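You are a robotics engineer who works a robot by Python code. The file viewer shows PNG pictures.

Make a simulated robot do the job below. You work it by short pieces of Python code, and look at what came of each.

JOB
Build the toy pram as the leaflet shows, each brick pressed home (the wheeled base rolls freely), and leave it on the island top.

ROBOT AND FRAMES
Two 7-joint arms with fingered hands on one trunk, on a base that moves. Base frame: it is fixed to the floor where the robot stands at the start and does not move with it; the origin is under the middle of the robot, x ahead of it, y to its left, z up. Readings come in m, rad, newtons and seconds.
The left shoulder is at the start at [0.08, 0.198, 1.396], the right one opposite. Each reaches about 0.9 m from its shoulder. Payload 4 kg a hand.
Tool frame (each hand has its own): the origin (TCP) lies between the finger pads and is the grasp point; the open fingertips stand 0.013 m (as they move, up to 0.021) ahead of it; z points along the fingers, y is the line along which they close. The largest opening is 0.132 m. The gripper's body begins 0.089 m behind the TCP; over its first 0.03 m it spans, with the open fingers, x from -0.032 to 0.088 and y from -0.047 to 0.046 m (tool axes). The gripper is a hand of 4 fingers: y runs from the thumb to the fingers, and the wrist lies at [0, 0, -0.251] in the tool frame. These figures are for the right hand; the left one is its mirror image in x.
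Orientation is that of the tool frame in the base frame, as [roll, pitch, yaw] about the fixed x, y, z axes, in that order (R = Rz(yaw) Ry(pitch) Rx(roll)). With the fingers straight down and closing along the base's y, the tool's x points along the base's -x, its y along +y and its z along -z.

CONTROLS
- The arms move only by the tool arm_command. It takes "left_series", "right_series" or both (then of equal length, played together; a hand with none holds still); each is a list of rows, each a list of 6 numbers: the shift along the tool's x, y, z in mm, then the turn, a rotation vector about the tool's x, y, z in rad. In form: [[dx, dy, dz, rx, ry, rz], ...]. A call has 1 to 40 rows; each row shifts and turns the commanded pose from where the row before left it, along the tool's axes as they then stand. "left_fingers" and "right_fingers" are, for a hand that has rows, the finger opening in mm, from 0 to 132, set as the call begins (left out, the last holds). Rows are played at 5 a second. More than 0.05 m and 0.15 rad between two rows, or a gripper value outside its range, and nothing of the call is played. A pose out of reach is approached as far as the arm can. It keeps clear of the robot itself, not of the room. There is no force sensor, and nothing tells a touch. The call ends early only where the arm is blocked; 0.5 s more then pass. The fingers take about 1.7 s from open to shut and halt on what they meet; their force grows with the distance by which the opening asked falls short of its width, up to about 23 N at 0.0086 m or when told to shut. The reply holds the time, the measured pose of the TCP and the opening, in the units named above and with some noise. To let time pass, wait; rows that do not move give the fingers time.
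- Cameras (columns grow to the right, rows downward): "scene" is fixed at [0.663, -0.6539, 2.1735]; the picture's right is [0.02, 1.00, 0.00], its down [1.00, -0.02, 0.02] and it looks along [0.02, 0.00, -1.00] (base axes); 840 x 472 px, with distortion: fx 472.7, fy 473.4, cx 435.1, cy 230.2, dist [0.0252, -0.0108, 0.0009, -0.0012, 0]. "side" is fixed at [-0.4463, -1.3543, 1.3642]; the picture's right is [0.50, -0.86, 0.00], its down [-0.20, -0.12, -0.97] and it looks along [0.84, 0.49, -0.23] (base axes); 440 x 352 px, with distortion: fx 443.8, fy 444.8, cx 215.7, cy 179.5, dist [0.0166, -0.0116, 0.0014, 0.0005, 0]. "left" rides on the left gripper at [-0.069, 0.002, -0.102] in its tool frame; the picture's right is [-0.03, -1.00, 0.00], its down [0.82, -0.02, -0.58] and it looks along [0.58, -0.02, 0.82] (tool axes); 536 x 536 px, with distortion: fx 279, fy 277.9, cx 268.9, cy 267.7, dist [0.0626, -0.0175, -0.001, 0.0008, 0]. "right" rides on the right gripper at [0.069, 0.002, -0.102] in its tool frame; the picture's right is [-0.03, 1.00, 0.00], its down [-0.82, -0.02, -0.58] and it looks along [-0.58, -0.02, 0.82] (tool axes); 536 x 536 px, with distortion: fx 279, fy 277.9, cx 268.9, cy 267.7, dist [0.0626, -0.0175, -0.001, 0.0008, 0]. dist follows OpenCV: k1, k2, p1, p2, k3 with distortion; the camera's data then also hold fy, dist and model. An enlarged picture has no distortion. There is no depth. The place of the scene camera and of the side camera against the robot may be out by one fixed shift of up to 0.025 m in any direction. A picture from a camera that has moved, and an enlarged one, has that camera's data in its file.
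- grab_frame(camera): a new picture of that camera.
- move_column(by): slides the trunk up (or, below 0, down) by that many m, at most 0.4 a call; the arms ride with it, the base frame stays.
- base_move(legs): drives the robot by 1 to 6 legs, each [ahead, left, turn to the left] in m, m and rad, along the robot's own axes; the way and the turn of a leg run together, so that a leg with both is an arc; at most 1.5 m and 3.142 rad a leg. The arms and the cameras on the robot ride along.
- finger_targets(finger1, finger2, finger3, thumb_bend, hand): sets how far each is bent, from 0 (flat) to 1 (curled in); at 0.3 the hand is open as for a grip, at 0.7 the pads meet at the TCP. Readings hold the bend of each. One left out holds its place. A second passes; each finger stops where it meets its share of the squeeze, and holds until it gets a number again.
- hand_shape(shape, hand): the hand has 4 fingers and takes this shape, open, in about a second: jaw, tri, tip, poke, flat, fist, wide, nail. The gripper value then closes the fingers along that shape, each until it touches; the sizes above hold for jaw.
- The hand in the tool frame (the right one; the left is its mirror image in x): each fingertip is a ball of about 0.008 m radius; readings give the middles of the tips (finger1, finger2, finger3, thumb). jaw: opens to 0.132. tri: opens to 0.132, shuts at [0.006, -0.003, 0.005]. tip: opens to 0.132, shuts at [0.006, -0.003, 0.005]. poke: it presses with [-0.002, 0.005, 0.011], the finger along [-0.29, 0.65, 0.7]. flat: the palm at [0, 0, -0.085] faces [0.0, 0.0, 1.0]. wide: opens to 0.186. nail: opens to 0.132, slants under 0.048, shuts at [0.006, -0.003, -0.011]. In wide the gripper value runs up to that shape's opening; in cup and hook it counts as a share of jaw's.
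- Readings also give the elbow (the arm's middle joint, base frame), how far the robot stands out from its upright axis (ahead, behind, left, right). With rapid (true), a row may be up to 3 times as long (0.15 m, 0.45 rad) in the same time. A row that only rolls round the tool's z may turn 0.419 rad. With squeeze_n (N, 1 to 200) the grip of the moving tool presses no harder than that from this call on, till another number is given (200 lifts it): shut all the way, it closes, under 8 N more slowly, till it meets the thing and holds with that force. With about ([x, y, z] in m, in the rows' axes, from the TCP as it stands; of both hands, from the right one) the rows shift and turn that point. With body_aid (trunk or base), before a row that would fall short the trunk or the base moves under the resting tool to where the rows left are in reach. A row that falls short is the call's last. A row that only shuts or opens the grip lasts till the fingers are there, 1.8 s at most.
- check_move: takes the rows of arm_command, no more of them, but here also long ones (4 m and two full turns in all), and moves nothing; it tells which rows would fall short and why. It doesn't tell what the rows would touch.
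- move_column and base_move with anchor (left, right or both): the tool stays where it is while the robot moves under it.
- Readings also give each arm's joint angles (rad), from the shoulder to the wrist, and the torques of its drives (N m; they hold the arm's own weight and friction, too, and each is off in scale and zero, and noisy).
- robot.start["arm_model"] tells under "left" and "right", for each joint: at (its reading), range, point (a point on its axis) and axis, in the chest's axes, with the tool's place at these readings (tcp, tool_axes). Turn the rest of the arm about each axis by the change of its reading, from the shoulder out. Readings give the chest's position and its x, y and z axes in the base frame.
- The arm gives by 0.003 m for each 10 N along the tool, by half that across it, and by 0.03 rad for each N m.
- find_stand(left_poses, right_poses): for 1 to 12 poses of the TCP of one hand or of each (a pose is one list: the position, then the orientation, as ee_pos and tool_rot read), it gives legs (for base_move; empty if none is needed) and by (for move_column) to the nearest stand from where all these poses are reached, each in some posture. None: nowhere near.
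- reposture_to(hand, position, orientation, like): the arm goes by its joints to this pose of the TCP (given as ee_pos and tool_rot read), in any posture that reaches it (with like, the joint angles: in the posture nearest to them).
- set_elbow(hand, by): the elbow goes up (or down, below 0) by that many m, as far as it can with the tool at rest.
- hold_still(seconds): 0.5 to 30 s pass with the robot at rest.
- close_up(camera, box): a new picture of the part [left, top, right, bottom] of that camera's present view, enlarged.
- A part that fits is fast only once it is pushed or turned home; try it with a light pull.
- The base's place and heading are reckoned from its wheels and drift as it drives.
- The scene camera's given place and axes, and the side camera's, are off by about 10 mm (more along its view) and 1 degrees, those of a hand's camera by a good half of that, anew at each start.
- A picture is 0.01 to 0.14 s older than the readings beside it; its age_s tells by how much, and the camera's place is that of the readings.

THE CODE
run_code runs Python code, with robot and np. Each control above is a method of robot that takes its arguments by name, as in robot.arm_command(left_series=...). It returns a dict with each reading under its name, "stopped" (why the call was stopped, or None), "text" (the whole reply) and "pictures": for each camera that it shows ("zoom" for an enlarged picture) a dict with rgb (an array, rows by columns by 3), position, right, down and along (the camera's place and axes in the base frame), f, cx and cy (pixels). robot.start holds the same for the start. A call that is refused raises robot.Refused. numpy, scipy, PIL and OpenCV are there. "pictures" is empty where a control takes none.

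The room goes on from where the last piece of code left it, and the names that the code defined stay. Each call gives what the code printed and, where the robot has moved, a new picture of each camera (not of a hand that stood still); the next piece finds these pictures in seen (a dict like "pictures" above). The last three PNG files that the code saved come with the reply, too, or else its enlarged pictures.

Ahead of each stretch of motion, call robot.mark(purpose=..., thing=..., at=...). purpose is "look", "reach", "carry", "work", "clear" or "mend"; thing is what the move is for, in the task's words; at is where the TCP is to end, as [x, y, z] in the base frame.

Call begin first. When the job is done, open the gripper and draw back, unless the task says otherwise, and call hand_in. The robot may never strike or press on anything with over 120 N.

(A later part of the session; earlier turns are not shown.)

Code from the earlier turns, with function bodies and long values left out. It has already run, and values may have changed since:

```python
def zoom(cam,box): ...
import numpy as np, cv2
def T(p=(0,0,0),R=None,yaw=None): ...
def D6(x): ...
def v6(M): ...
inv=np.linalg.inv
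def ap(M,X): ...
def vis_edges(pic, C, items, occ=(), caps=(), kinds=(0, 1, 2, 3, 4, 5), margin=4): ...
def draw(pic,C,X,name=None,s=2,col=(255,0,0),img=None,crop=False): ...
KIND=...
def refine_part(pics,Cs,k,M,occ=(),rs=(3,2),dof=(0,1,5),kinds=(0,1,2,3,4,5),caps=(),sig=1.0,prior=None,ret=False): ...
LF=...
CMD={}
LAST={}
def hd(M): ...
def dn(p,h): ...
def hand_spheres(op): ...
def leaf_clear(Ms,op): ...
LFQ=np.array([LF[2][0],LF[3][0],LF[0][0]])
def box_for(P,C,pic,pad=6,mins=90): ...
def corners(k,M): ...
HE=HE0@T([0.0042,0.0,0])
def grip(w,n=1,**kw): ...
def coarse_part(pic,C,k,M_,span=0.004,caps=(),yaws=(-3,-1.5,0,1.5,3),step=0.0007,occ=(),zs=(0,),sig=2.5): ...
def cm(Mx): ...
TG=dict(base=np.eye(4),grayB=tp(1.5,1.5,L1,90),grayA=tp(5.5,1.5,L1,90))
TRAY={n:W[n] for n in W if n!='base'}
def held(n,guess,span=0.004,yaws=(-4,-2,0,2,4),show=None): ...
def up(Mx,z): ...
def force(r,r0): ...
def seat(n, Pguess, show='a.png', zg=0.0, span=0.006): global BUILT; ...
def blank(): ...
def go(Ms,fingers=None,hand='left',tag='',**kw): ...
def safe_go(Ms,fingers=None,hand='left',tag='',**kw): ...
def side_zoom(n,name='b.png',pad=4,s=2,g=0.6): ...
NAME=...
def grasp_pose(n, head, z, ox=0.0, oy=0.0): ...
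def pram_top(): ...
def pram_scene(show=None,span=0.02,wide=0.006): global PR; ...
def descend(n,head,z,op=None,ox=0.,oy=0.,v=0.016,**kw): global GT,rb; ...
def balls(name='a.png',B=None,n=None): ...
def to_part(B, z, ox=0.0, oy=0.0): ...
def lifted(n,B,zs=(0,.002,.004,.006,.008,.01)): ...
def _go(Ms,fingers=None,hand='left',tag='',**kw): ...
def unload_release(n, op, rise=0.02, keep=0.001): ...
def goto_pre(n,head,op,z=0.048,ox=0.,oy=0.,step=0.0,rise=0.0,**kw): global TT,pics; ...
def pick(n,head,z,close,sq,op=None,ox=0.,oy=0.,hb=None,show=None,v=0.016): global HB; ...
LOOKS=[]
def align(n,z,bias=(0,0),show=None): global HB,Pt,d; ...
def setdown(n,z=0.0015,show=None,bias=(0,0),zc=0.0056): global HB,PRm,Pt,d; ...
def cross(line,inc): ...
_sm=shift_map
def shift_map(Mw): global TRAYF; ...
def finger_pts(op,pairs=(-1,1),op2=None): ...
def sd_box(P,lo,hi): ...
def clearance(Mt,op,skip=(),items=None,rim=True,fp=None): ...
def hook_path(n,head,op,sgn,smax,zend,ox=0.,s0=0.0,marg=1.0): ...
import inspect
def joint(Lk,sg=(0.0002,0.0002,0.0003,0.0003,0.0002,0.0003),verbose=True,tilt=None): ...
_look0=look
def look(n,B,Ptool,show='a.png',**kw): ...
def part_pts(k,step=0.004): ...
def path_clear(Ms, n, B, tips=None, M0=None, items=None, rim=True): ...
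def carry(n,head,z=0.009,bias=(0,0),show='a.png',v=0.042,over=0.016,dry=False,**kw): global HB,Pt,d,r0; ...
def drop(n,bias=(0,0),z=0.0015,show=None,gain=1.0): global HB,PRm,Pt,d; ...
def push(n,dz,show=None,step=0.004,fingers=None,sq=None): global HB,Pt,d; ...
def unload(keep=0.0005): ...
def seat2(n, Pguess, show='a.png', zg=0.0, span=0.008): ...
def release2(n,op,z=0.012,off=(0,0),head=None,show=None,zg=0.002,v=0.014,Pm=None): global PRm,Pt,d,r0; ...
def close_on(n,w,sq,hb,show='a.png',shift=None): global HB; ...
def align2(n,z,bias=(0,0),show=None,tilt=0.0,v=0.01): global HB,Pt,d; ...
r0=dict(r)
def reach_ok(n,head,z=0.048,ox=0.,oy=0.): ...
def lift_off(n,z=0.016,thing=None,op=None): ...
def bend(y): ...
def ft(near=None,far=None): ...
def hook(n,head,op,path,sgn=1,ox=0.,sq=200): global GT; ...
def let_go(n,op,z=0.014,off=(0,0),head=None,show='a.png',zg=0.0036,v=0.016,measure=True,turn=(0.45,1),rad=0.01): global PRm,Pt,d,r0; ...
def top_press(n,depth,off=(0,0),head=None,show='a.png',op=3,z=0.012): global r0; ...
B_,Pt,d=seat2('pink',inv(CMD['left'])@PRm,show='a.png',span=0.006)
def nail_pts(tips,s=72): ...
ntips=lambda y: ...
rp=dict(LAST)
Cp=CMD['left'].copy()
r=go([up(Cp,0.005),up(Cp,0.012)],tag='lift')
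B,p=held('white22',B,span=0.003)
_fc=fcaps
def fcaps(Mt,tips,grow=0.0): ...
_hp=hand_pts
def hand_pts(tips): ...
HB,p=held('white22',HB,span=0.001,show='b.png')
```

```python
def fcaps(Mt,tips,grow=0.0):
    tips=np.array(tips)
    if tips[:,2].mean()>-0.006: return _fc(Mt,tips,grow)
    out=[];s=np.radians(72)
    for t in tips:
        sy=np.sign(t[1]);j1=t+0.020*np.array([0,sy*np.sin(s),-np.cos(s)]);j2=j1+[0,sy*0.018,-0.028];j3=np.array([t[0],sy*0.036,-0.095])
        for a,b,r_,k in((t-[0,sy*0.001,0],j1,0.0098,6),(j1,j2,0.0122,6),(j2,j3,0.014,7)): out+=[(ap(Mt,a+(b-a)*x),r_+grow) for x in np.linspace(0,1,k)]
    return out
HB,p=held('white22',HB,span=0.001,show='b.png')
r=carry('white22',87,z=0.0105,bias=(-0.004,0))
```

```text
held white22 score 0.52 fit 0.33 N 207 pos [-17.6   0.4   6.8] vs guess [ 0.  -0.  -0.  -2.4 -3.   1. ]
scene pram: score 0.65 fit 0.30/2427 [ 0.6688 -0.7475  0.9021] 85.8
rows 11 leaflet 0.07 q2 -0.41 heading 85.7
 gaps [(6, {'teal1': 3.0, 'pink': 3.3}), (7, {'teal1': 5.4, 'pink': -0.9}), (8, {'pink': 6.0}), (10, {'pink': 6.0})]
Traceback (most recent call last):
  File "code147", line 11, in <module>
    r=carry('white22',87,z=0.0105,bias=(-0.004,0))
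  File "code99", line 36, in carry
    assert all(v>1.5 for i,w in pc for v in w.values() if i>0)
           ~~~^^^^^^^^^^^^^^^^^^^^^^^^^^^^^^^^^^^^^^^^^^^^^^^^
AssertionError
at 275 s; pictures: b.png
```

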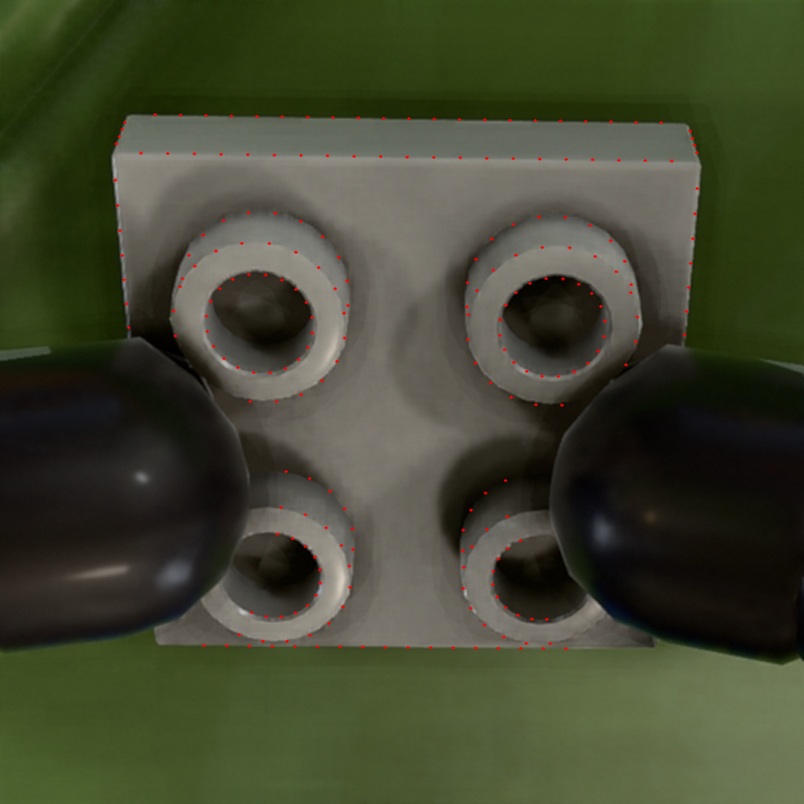

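```python
def route(a,b,zs,zt):
    # via points between the build site (a) and the tray (b)
    via=[[a[0],a[1],zs]];zm=max(zs,(zs+zt)/2)
    s=(0.77-a[0])/(b[0]-a[0]) if b[0]>0.78 else None
    if s is not None and a[1]+s*(b[1]-a[1])<-0.57: via.append([0.765,-0.575,zm])
    else:
        t=np.clip((-0.60-a[1])/(b[1]-a[1]),0.1,0.8);p=a+(b-a)*t;via.append([max(p[0],0.70) if b[1]>-0.55 else p[0],p[1],zm])
    return via+[[b[0],b[1],zt]]
r=carry('white22',87,z=0.0105,bias=(-0.004,0))
```

```text
scene pram: score 0.64 fit 0.29/2427 [ 0.6688 -0.7475  0.9021] 85.79
rows 11 leaflet 0.088 q2 -0.41 heading 85.7
 gaps [(10, {'pink': 6.0})]
hover white22 rows 11 t 277.7 err [-2.4 -2.2  1.8] open 6.1 
held white22 score 0.40 fit 0.24 N 114 pos [-16.8  -0.1   5.4] vs guess [  0.5  -0.8   1.4   7.3 -10.2   8.2]
pram 0.66 fit 0.28/1051 sd [0.1  0.14 0.09] | OFF mm [-4.25  0.83 11.09] mrad [-11.   -4.6   5.5]
   JOINT mm [-3.82  0.87 11.91] mrad [ -4.9 -17.5   3.5]
 true-cmd [-3.3 -1.3 -0.8]
at 278 s; pictures: scene, left, side, a.png
```

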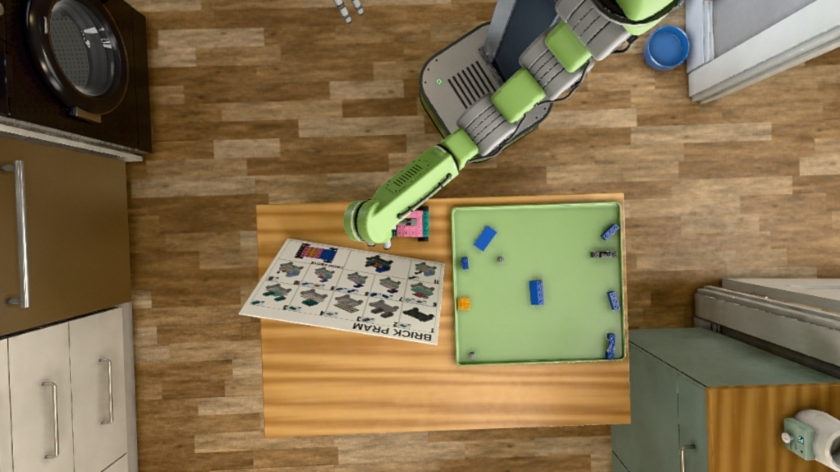

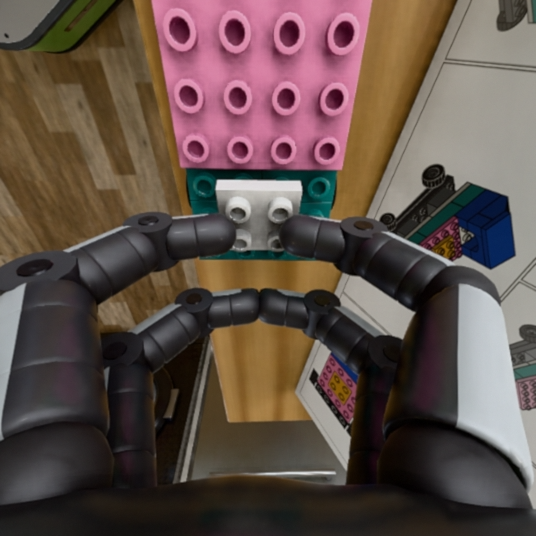

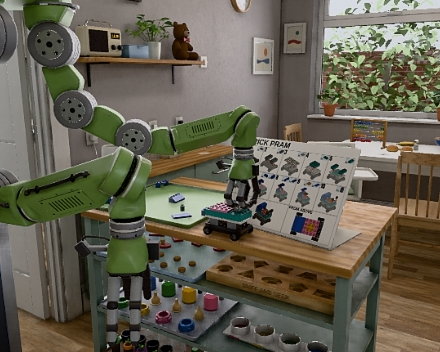

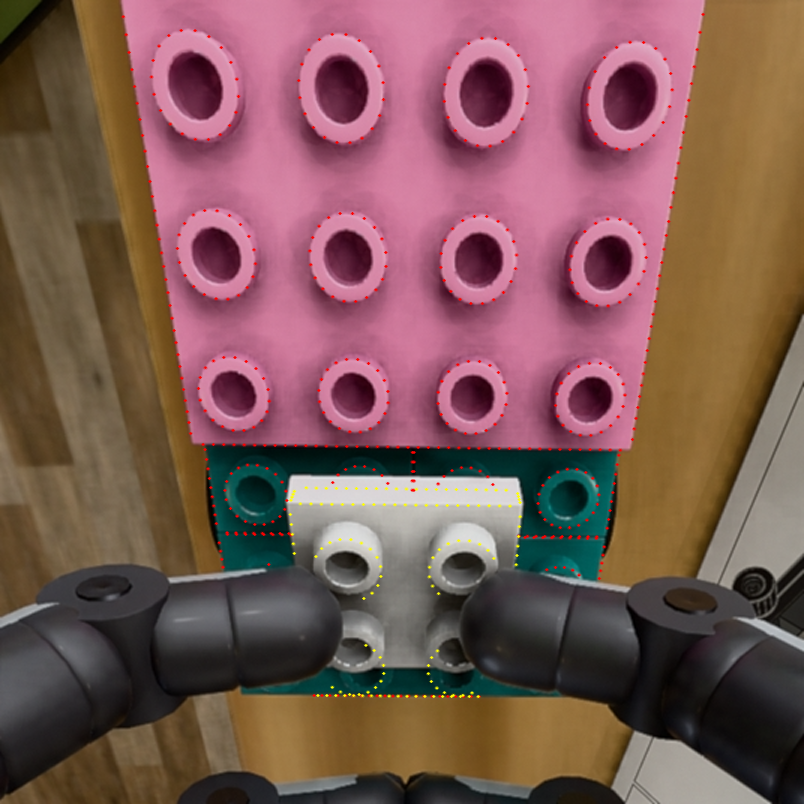

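```python
def held_tilt(n,B0,piv,angs=np.arange(-30,31,3),span=0.002,show='a.png'):
    f=robot.grab_frame(camera='left')['pictures']['left'];p=zoom('left',box_for(corners(KIND[n],B0),HE,f,pad=20));caps=fcaps(np.eye(4),LAST['left_fingertips'],-0.001);res=[]
    for a in angs:
        Ba=T(piv)@D6(np.array([0,0,0,0,np.radians(a),0]))@T(-np.array(piv))@B0;s_,B=coarse_part(p,HE,KIND[n],Ba,span,caps,(-3,0,3),zs=(-.0015,0,.0015));res.append((s_,a,B))
    res.sort(key=lambda x:-x[0]);print([(int(a),round(float(s),2)) for s,a,_ in res[:5]]);out=[]
    for s_,a,B in res[:3]:
        B,e,N=refine_part([p],[HE],KIND[n],B,rs=(10,6,4,3,2),dof=range(6) if KIND[n][0]!='round' else range(5),caps=caps);out.append((N/(0.2+e),B,e,N))
    _,B,e,N=max(out,key=lambda x:x[0]);print('fit %.2f/%d'%(e,N),np.round(B[:3,3]*1000,1),'up in tool',np.round(B[:3,2],3))
    X,Tn,K=vis_edges(p,HE,[(KIND[n],B)],caps=caps);draw(p,HE,X,show,1.6);return B
B0=B.copy();B1=held_tilt('white22',B0,[-0.018,0,-0.0015]);side_zoom('white22',s=2.5)
```

```text
[(-15, 0.5), (-12, 0.47), (-18, 0.44), (-21, 0.43), (0, 0.41)]
fit 0.50/154 [-19.7   0.4   7.1] up in tool [ 0.243 -0.034 -0.969]
at 278 s; pictures: a.png, b.png
```

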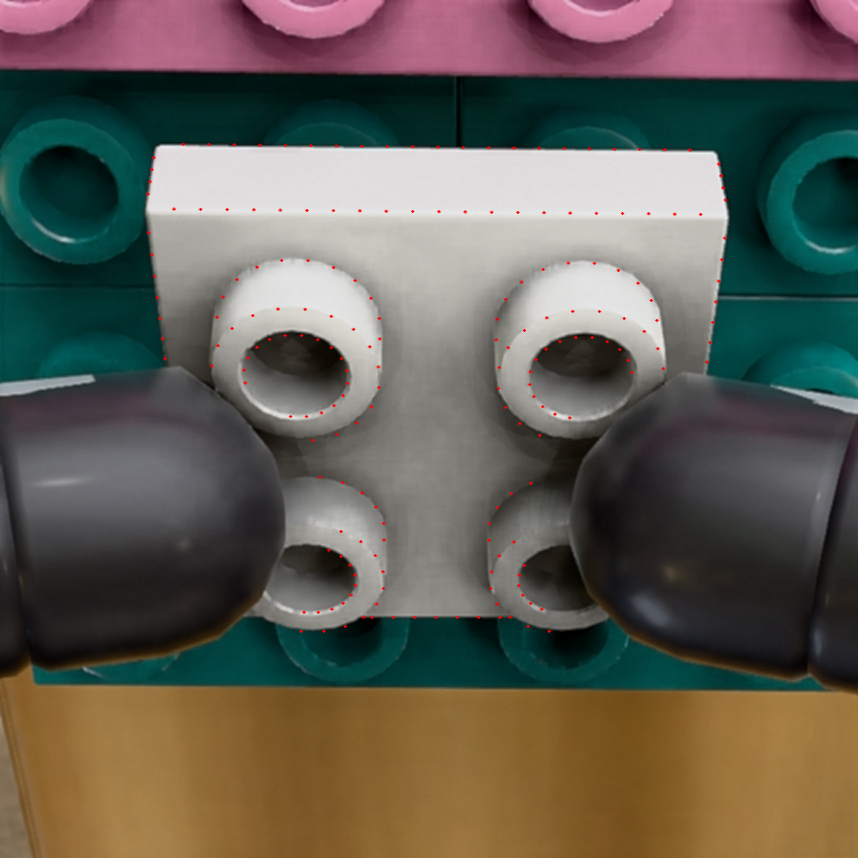

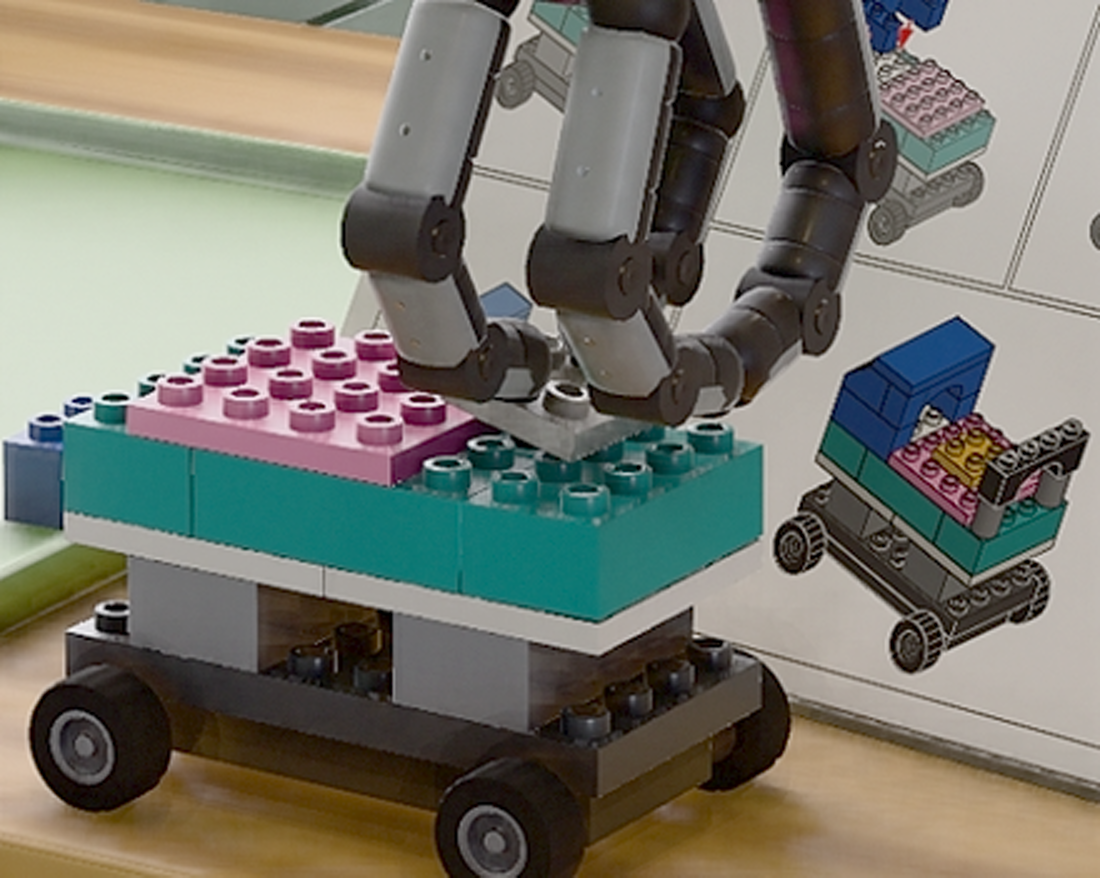

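```python
HB,Pt,d=look('white22',B1,Pt,show=None,span=0.001,coarse=0.001)
def align2(n,z,bias=(0,0),show=None,tilt=0.0,v=0.01,w=0.04):
    global HB,Pt,d
    Cp=CMD['left'].copy();Pm=Cp@Pt;Bw=Cp@HB;c=Bw[:3,3];R=Pm[:3,:3]
    from scipy.spatial.transform import Rotation as Ro
    dp=R.T@(c-(Pm@TG[n])[:3,3]);M_=np.eye(4);M_[:3,:3]=Ro.from_rotvec(R@(-d[3:]*[tilt,tilt,0 if KIND[n][0]=='round' else 1])).as_matrix()
    sh=R@np.r_[np.array(bias)-dp[:2],0]+[0,0,z-dp[2]];E=T(c+sh)@M_@T(-c)@Cp
    k=max(2,int(np.ceil(np.linalg.norm(sh)/v)),int(np.ceil(np.linalg.norm(v6(M_)[3:])/w)));rv=Ro.from_matrix(M_[:3,:3]).as_rotvec();Ms=[]
    for s in np.linspace(0,1,k+1)[1:]:
        Mk=np.eye(4);Mk[:3,:3]=Ro.from_rotvec(rv*s).as_matrix();Ms.append(T(c+sh*s)@Mk@T(-c)@Cp)
    r=safe_go(Ms,tag='align')
    HB,Pt,d=look(n,HB,inv(CMD['left'])@Pm,show=show,coarse=0.003 if k>2 else 0.0015)
    if not show: blank()
    return r
r=align2('white22',0.0085,bias=(-0.0012,0.0002),tilt=1.0,w=0.07,show='a.png')
```

```text
held white22 score 0.47 fit 0.50 N 149 pos [-19.7   0.4   7. ] vs guess [-0.   0.1  0.1  4.6  5.7 -2.1]
pram 0.68 fit 0.29/1107 sd [0.09 0.13 0.08] | OFF mm [-1.29  1.23  9.51] mrad [  27.9 -247.3  -10.3]
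   JOINT mm [-0.7   1.17 10.78] mrad [  21.5 -257.4   -8. ]
align rows 4 t 279.5 err [-2.  -3.1  3.2] open 6.1 
held white22 score 0.53 fit 0.28 N 146 pos [-20.1   0.3   7. ] vs guess [ 0.   0.3 -0.1 42.4 -4.2  2.5]
pram 0.64 fit 0.29/983 sd [0.15 0.13 0.1 ] | OFF mm [-0.2  -1.14 10.53] mrad [ -3.5 -45.6  -0.1]
   JOINT mm [ 0.78 -1.14 11.71] mrad [ -7.  -51.2   1.7]
at 280 s; pictures: scene, left, side, a.png
```

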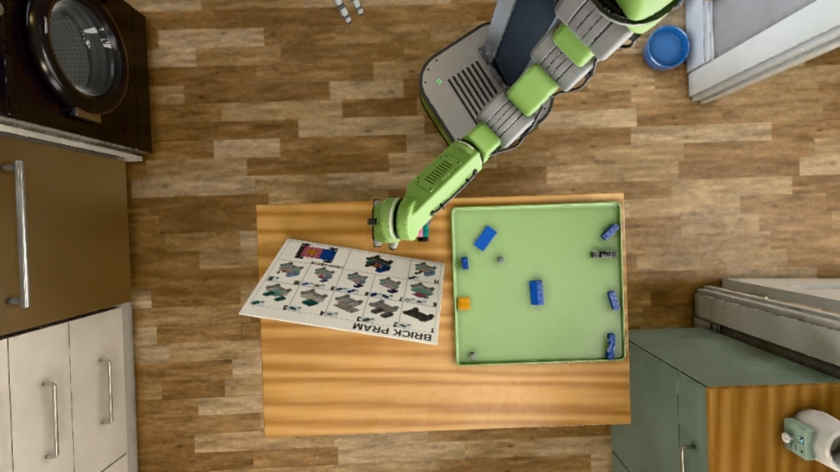

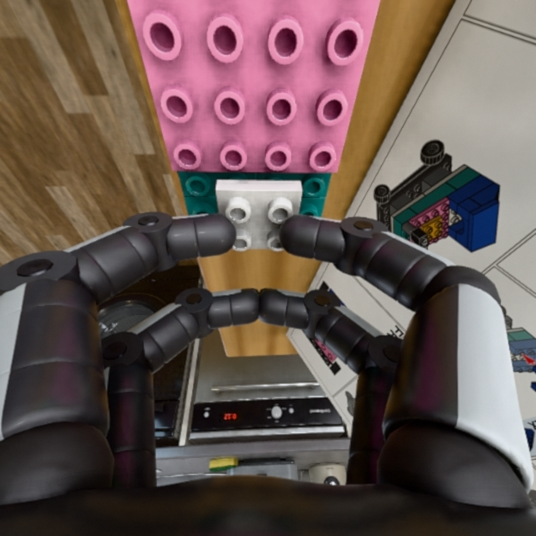

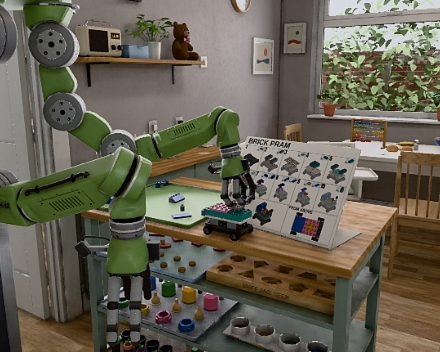

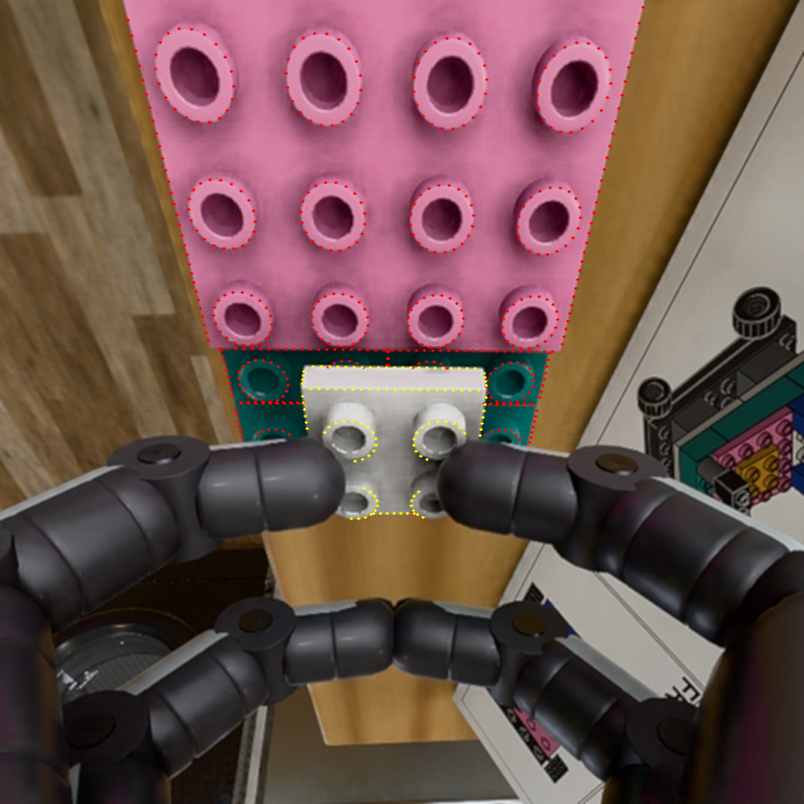

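```python
Lk=LOOKS[-1];HB,Pt=Lk['B'],Lk['Pt'];d=v6(inv(Pt)@HB@inv(TG['white22'])@T(TG['white22'][:3,3]))
look=lambda n,B,Ptool,show='a.png',**kw:(lambda res:(joint(LOOKS[-1]),res)[1])(_look0(n,B,Ptool,show=show,**kw))
r=align2('white22',0.0058,bias=(-0.0015,0.0),tilt=1.0,w=0.07,show='a.png');side_zoom('white22',s=2.5)
```

```text
align rows 2 t 280.2 err [-1.2 -1.6  2.5] open 5.7 
held white22 score 0.57 fit 0.63 N 186 pos [-20.1   0.8   7.3] vs guess [ -0.4  -0.1  -0.3 -24.5 -42.   13.1]
pram 0.64 fit 0.31/956 sd [0.12 0.14 0.09] | OFF mm [-1.37  0.24  4.68] mrad [-38.2  26.4  12.8]
joint white22 [ -1.13   0.22   4.77 -40.16  20.21  12.86] fit 0.28 {'white': [0.0, 0.07, -0.08, 0.01, -0.12, 0.01], 'teal': [-0.07, 0.0, -0.04, -0.0, -0.12, -0.01], 'pink': [0.0, 0.07, -0.03, -0.01, -0.02, -0.04]}
at 280 s; pictures: scene, left, side, a.png, b.png
```

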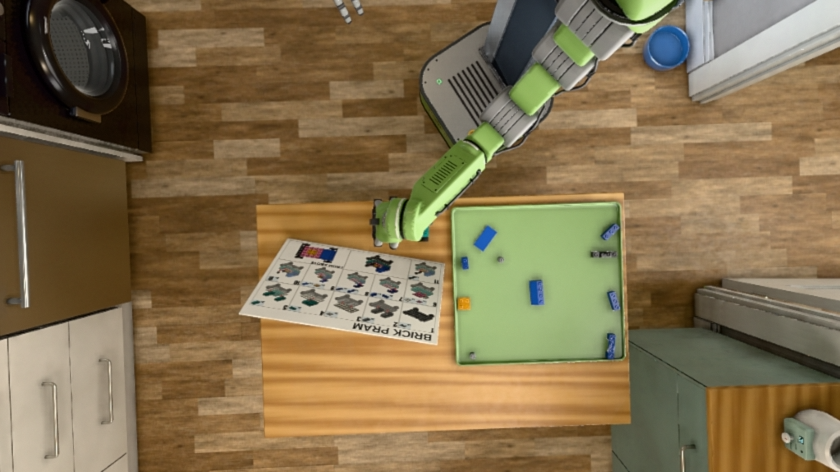

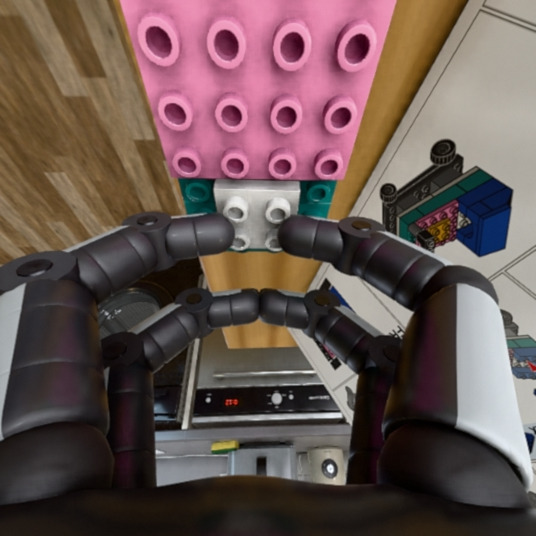

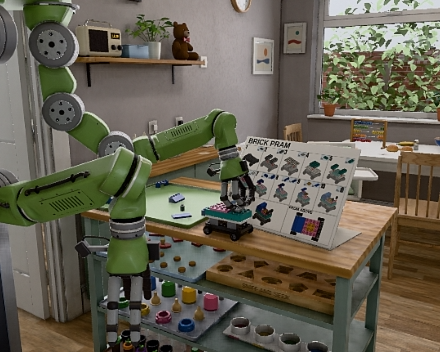

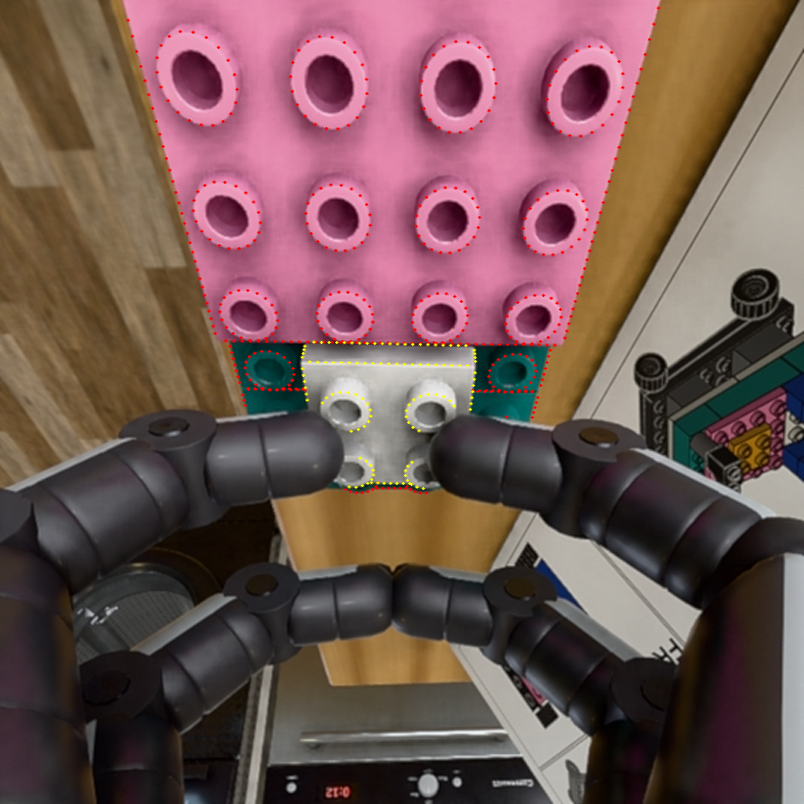

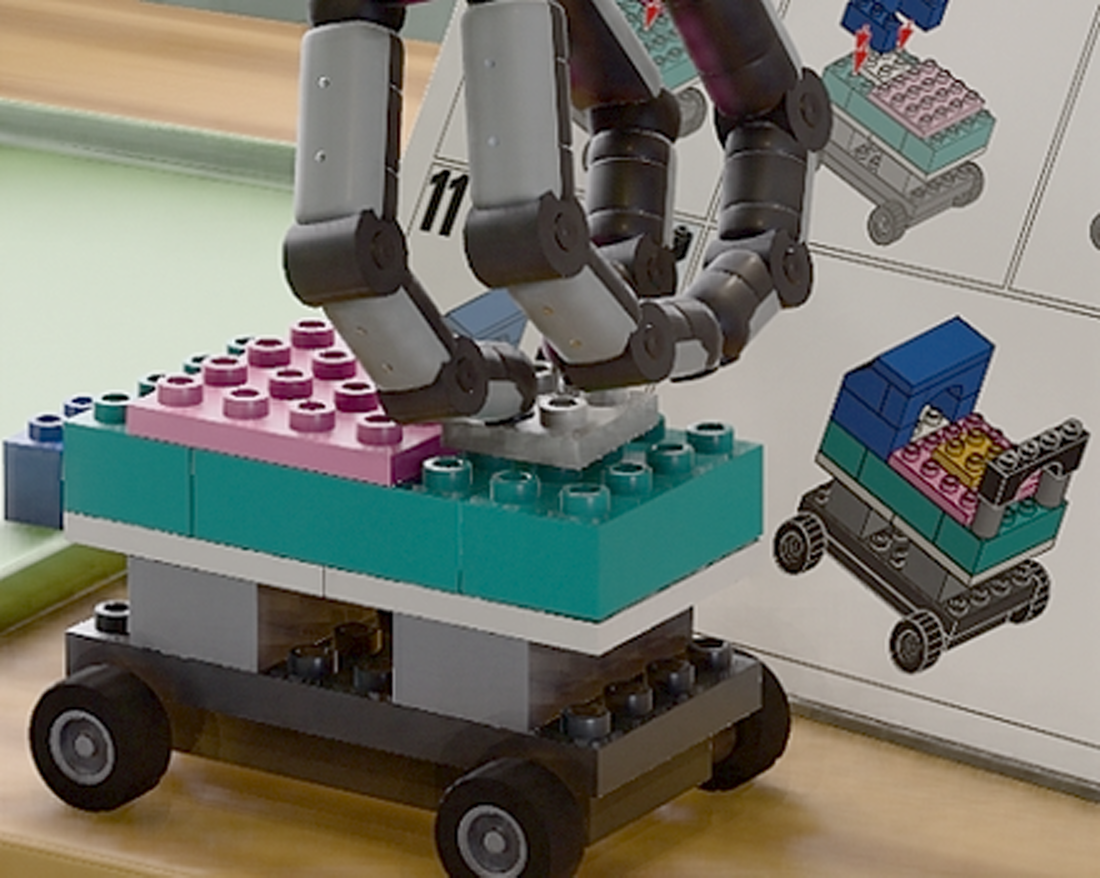

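```python
n='white22';Cp=CMD['left'].copy();PRm=Cp@Pt;c=(Cp@HB)[:3,3];R=PRm[:3,:3]
def mv(du,dv,dz,yaw=0.): return T(c+R@np.array([du,dv,0])+[0,0,dz],yaw=yaw)@T(-c)@Cp
r=go([mv(0.0005,-0.0001,0.0008,-0.006),mv(0.0015,-0.0002,0.0006,-0.012),mv(0.0015,-0.0002,-0.0006,-0.012),mv(0.0015,-0.0002,-0.003,-0.012)],tag='set down');print(force(r,r0))
HB,Pt,d=look(n,HB,inv(up(CMD['left'],0.002))@PRm,show='a.png',coarse=0.0015);side_zoom('white22',s=2.5)
```

```text
set down rows 4 t 281.3 err [-1.3 -3.3  5.1] open 5.7 
5.2
held white22 score 0.60 fit 0.57 N 163 pos [-20.1   0.8   7.4] vs guess [ 0.  -0.1 -0.   4.4 -1.1 -0.7]
pram 0.62 fit 0.34/1002 sd [0.12 0.13 0.09] | OFF mm [-0.37 -0.01  3.44] mrad [-38.3  20.8   3.2]
joint white22 [ -0.02   0.01   3.76 -36.8   16.24   2.77] fit 0.29 {'white': [0.0, 0.0, -0.07, 0.01, -0.15, 0.02], 'teal': [-0.01, 0.0, -0.05, 0.03, -0.15, 0.04], 'pink': [0.0, 0.01, -0.04, -0.01, 0.03, -0.03]}
at 282 s; pictures: scene, side, a.png, b.png
```

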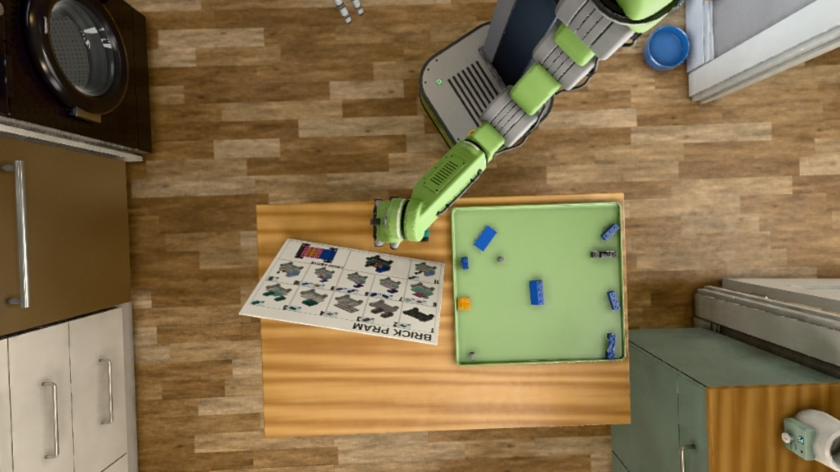

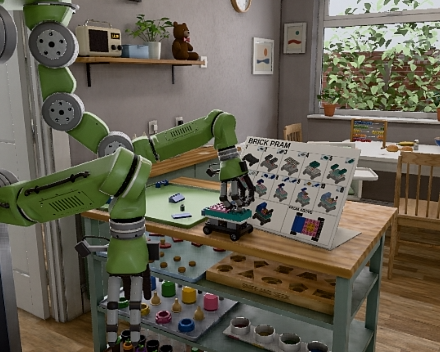

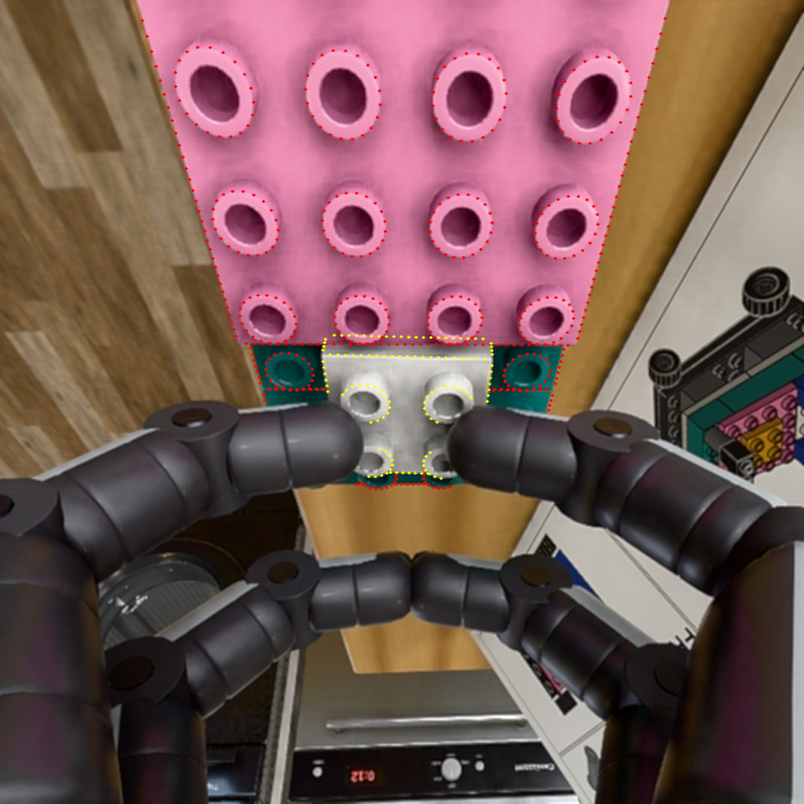

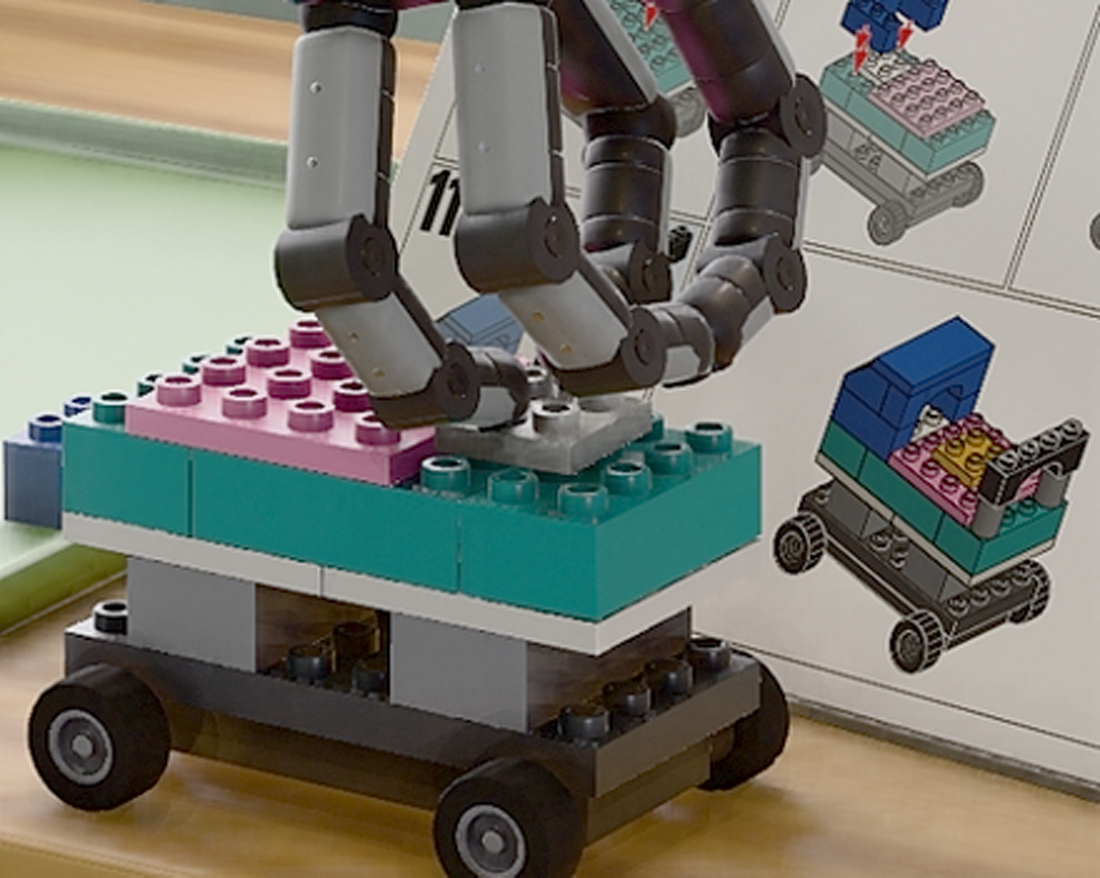

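```python
from scipy.spatial.transform import Rotation as Ro
Cp=CMD['left'].copy();piv=ap(Cp,np.array([-0.018,0,-0.0012]));Rl=dn([0,0,0],hd(Cp))[:3,:3];rv=Ro.from_matrix(Rl@Cp[:3,:3].T).as_rotvec();print(rv)
def rot_about(p,rv):
    M_=np.eye(4);M_[:3,:3]=Ro.from_rotvec(rv).as_matrix();return T(p)@M_@T(-np.array(p))
Ms=[up(rot_about(piv,rv*s)@Cp,-z) for s,z in((0,0.003),(0.15,0.006),(0.45,0.008),(0.75,0.010),(1,0.012))]
r=safe_go(Ms,tag='push');print(force(r,r0),r['left_fingertips'])
B_,Pt,d=seat2('white22',inv(up(CMD['left'],0.010))@PRm,show='a.png',zg=0.0005,span=0.005);print(' give/roll',np.round(v6(inv(PRm)@CMD['left']@Pt)*1000,1));side_zoom('white22',s=2.5)
```

```text
[ 0.295   0.0126 -0.0053]
push rows 5 t 283.0 err [-0.3 -4.3 11.3] open 7.4 
12.3 [[-0.0176, 0.0178, -0.0107], [0.0184, 0.006, -0.0114], [0.0179, -0.0052, -0.0108], [-0.0172, -0.0144, -0.0107]]
 coarse 0.57
seat white22 pram 0.32/1318 part 0.71 0.41/176 off mm [-0.17 -0.02 -0.16] mrad [-0.3 13.  -7.2]
 give/roll [ 0.8  1.1 -7.2  9.7 -6.5 -9.9]
at 284 s; pictures: scene, left, side, a.png, b.png
```

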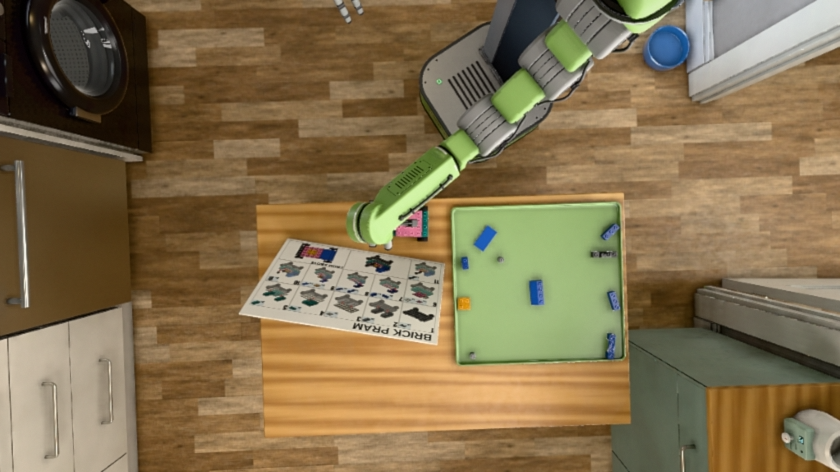

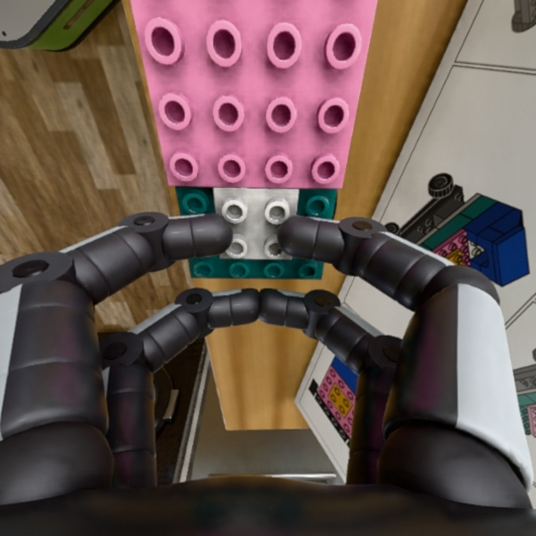

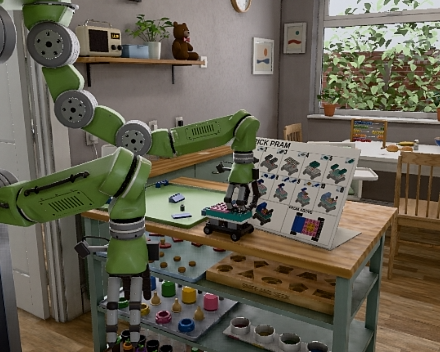

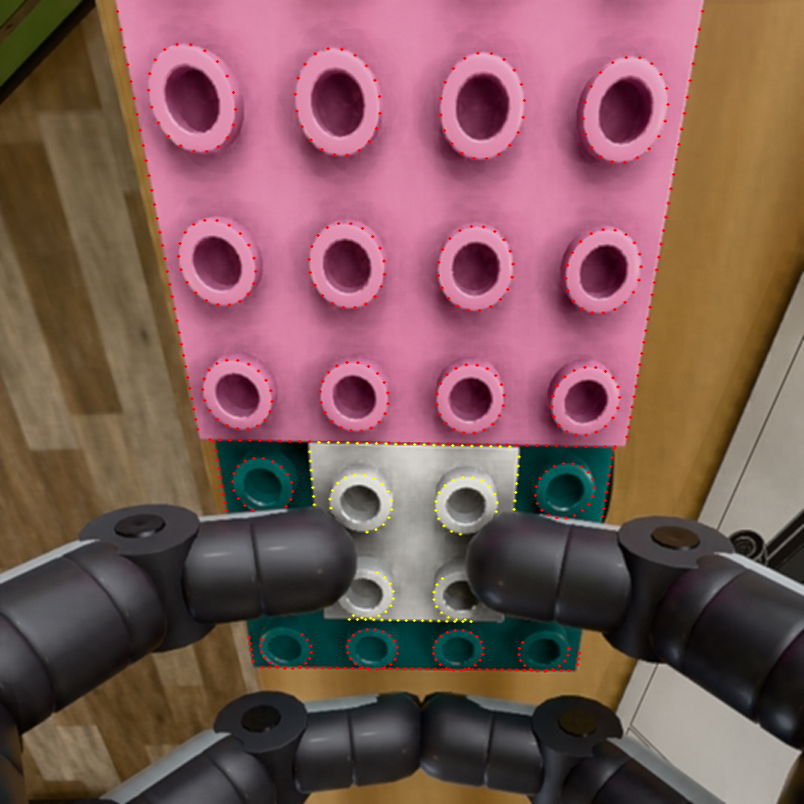

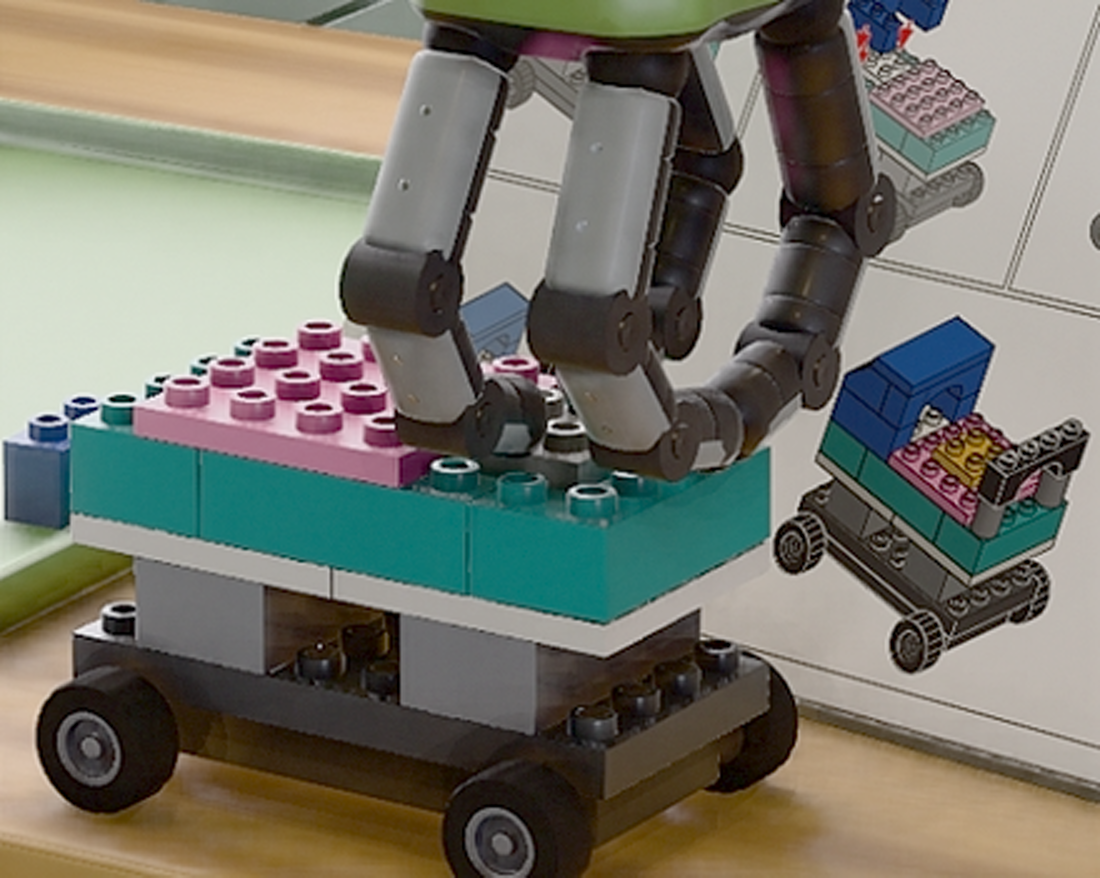

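```python
Cp=CMD['left'].copy();r=go([up(Cp,-0.004)],tag='push');print(force(r,r0),r['left_fingertips'])
B_,Pt,d=seat('white22',Pt,show=None,zg=0.0,span=0.002);print('in hand',np.round(B_[:3,3]*1000,1))
f=robot.grab_frame(camera='left')['pictures']['left']
for nm,uv in(('dip',(148,220)),('pip',(38,268))):
    x=np.array([(uv[0]-f['cx'])/f['f'],(uv[1]-f['cy'])/f['f']]);import cv2
    x=cv2.undistortPoints(np.array([[uv]],float),np.array([[279,0,268.9],[0,277.9,267.7],[0,0,1.]]),np.array([0.0626,-0.0175,-0.001,0.0008,0]))[0,0]
    v=HE[:3,:3]@np.r_[x,1];t=(-0.028-HE[0,3])/v[0];print(nm,np.round((HE[:3,3]+t*v)*1000,1))
r=unload_release('white22',22,keep=0.0015);print(r['left_fingertips'])
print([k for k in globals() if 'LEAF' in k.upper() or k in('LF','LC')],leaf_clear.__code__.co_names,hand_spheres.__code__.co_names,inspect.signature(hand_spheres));blank()
```

```text
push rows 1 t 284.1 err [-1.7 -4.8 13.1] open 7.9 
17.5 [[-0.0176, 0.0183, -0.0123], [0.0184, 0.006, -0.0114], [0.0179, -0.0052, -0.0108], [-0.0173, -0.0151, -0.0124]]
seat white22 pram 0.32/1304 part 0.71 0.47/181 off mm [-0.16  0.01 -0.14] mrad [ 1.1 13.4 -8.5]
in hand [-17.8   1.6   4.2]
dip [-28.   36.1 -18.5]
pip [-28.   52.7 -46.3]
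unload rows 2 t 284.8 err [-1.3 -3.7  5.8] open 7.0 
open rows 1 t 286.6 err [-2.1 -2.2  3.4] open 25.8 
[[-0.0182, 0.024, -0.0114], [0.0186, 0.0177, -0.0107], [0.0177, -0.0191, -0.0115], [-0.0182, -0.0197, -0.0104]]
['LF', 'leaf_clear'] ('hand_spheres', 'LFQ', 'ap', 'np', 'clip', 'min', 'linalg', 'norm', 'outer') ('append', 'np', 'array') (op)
at 287 s; pictures: scene, left, side, n.png
```

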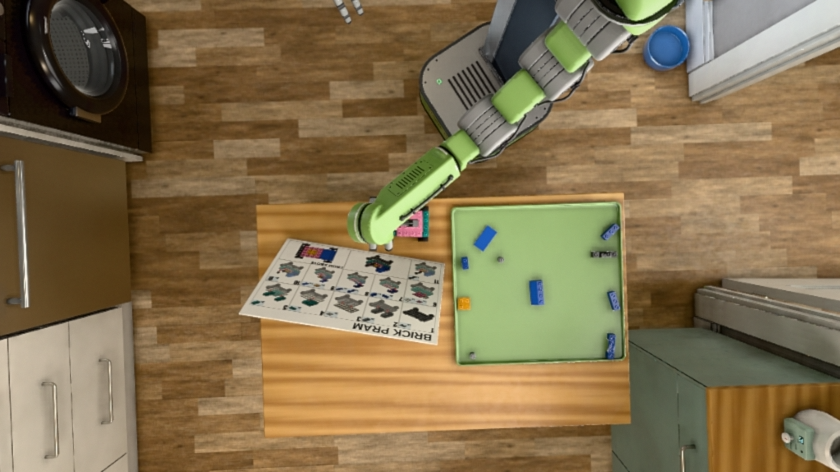

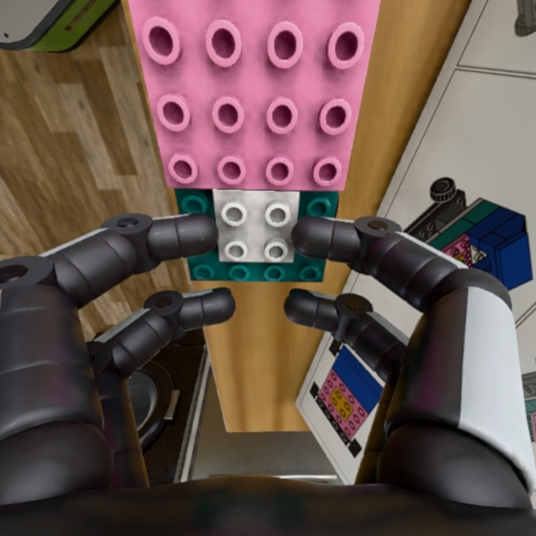

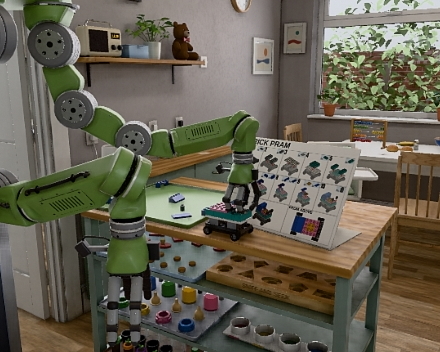

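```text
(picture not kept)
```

```python
print(LFQ.shape if hasattr(LFQ,'shape') else LFQ, np.round(LF,3) if hasattr(LF,'shape') else LF)
hs=hand_spheres(0.02);print(type(hs),[getattr(x,'shape',None) for x in hs][:3]);print(np.round(hs[0] if isinstance(hs,tuple) else hs,3)[:60])
print(np.round(LFQ,3) if np.size(LFQ)<40 else np.round(np.array(LFQ)[[0,-1]],3))
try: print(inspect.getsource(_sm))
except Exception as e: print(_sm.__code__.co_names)
```

```text
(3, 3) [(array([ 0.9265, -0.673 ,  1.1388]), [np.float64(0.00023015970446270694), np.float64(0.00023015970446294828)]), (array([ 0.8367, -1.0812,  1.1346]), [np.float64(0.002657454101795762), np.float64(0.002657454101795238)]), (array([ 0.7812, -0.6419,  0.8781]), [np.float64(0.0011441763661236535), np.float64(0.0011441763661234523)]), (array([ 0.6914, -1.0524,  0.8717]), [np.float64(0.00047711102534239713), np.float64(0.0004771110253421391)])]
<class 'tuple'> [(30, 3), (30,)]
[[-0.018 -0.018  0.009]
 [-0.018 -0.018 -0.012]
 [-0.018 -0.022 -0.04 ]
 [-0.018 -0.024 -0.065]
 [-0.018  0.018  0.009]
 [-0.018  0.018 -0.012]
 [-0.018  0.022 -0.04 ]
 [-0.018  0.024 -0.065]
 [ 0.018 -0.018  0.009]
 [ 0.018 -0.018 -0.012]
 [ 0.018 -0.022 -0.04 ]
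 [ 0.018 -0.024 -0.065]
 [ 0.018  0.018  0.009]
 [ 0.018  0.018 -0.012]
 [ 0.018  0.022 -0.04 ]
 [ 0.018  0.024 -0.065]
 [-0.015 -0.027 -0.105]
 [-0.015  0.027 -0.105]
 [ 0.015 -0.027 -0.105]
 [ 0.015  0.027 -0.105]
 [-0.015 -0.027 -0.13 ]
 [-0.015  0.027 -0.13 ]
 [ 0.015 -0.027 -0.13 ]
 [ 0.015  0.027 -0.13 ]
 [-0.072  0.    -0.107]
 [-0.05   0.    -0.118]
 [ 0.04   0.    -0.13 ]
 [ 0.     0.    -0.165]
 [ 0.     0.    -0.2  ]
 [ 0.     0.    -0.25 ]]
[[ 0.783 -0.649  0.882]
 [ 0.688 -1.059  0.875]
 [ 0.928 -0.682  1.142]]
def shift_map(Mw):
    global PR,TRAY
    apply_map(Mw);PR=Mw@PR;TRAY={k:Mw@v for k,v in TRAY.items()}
at 287 s; pictures: none, as the robot has not moved
```

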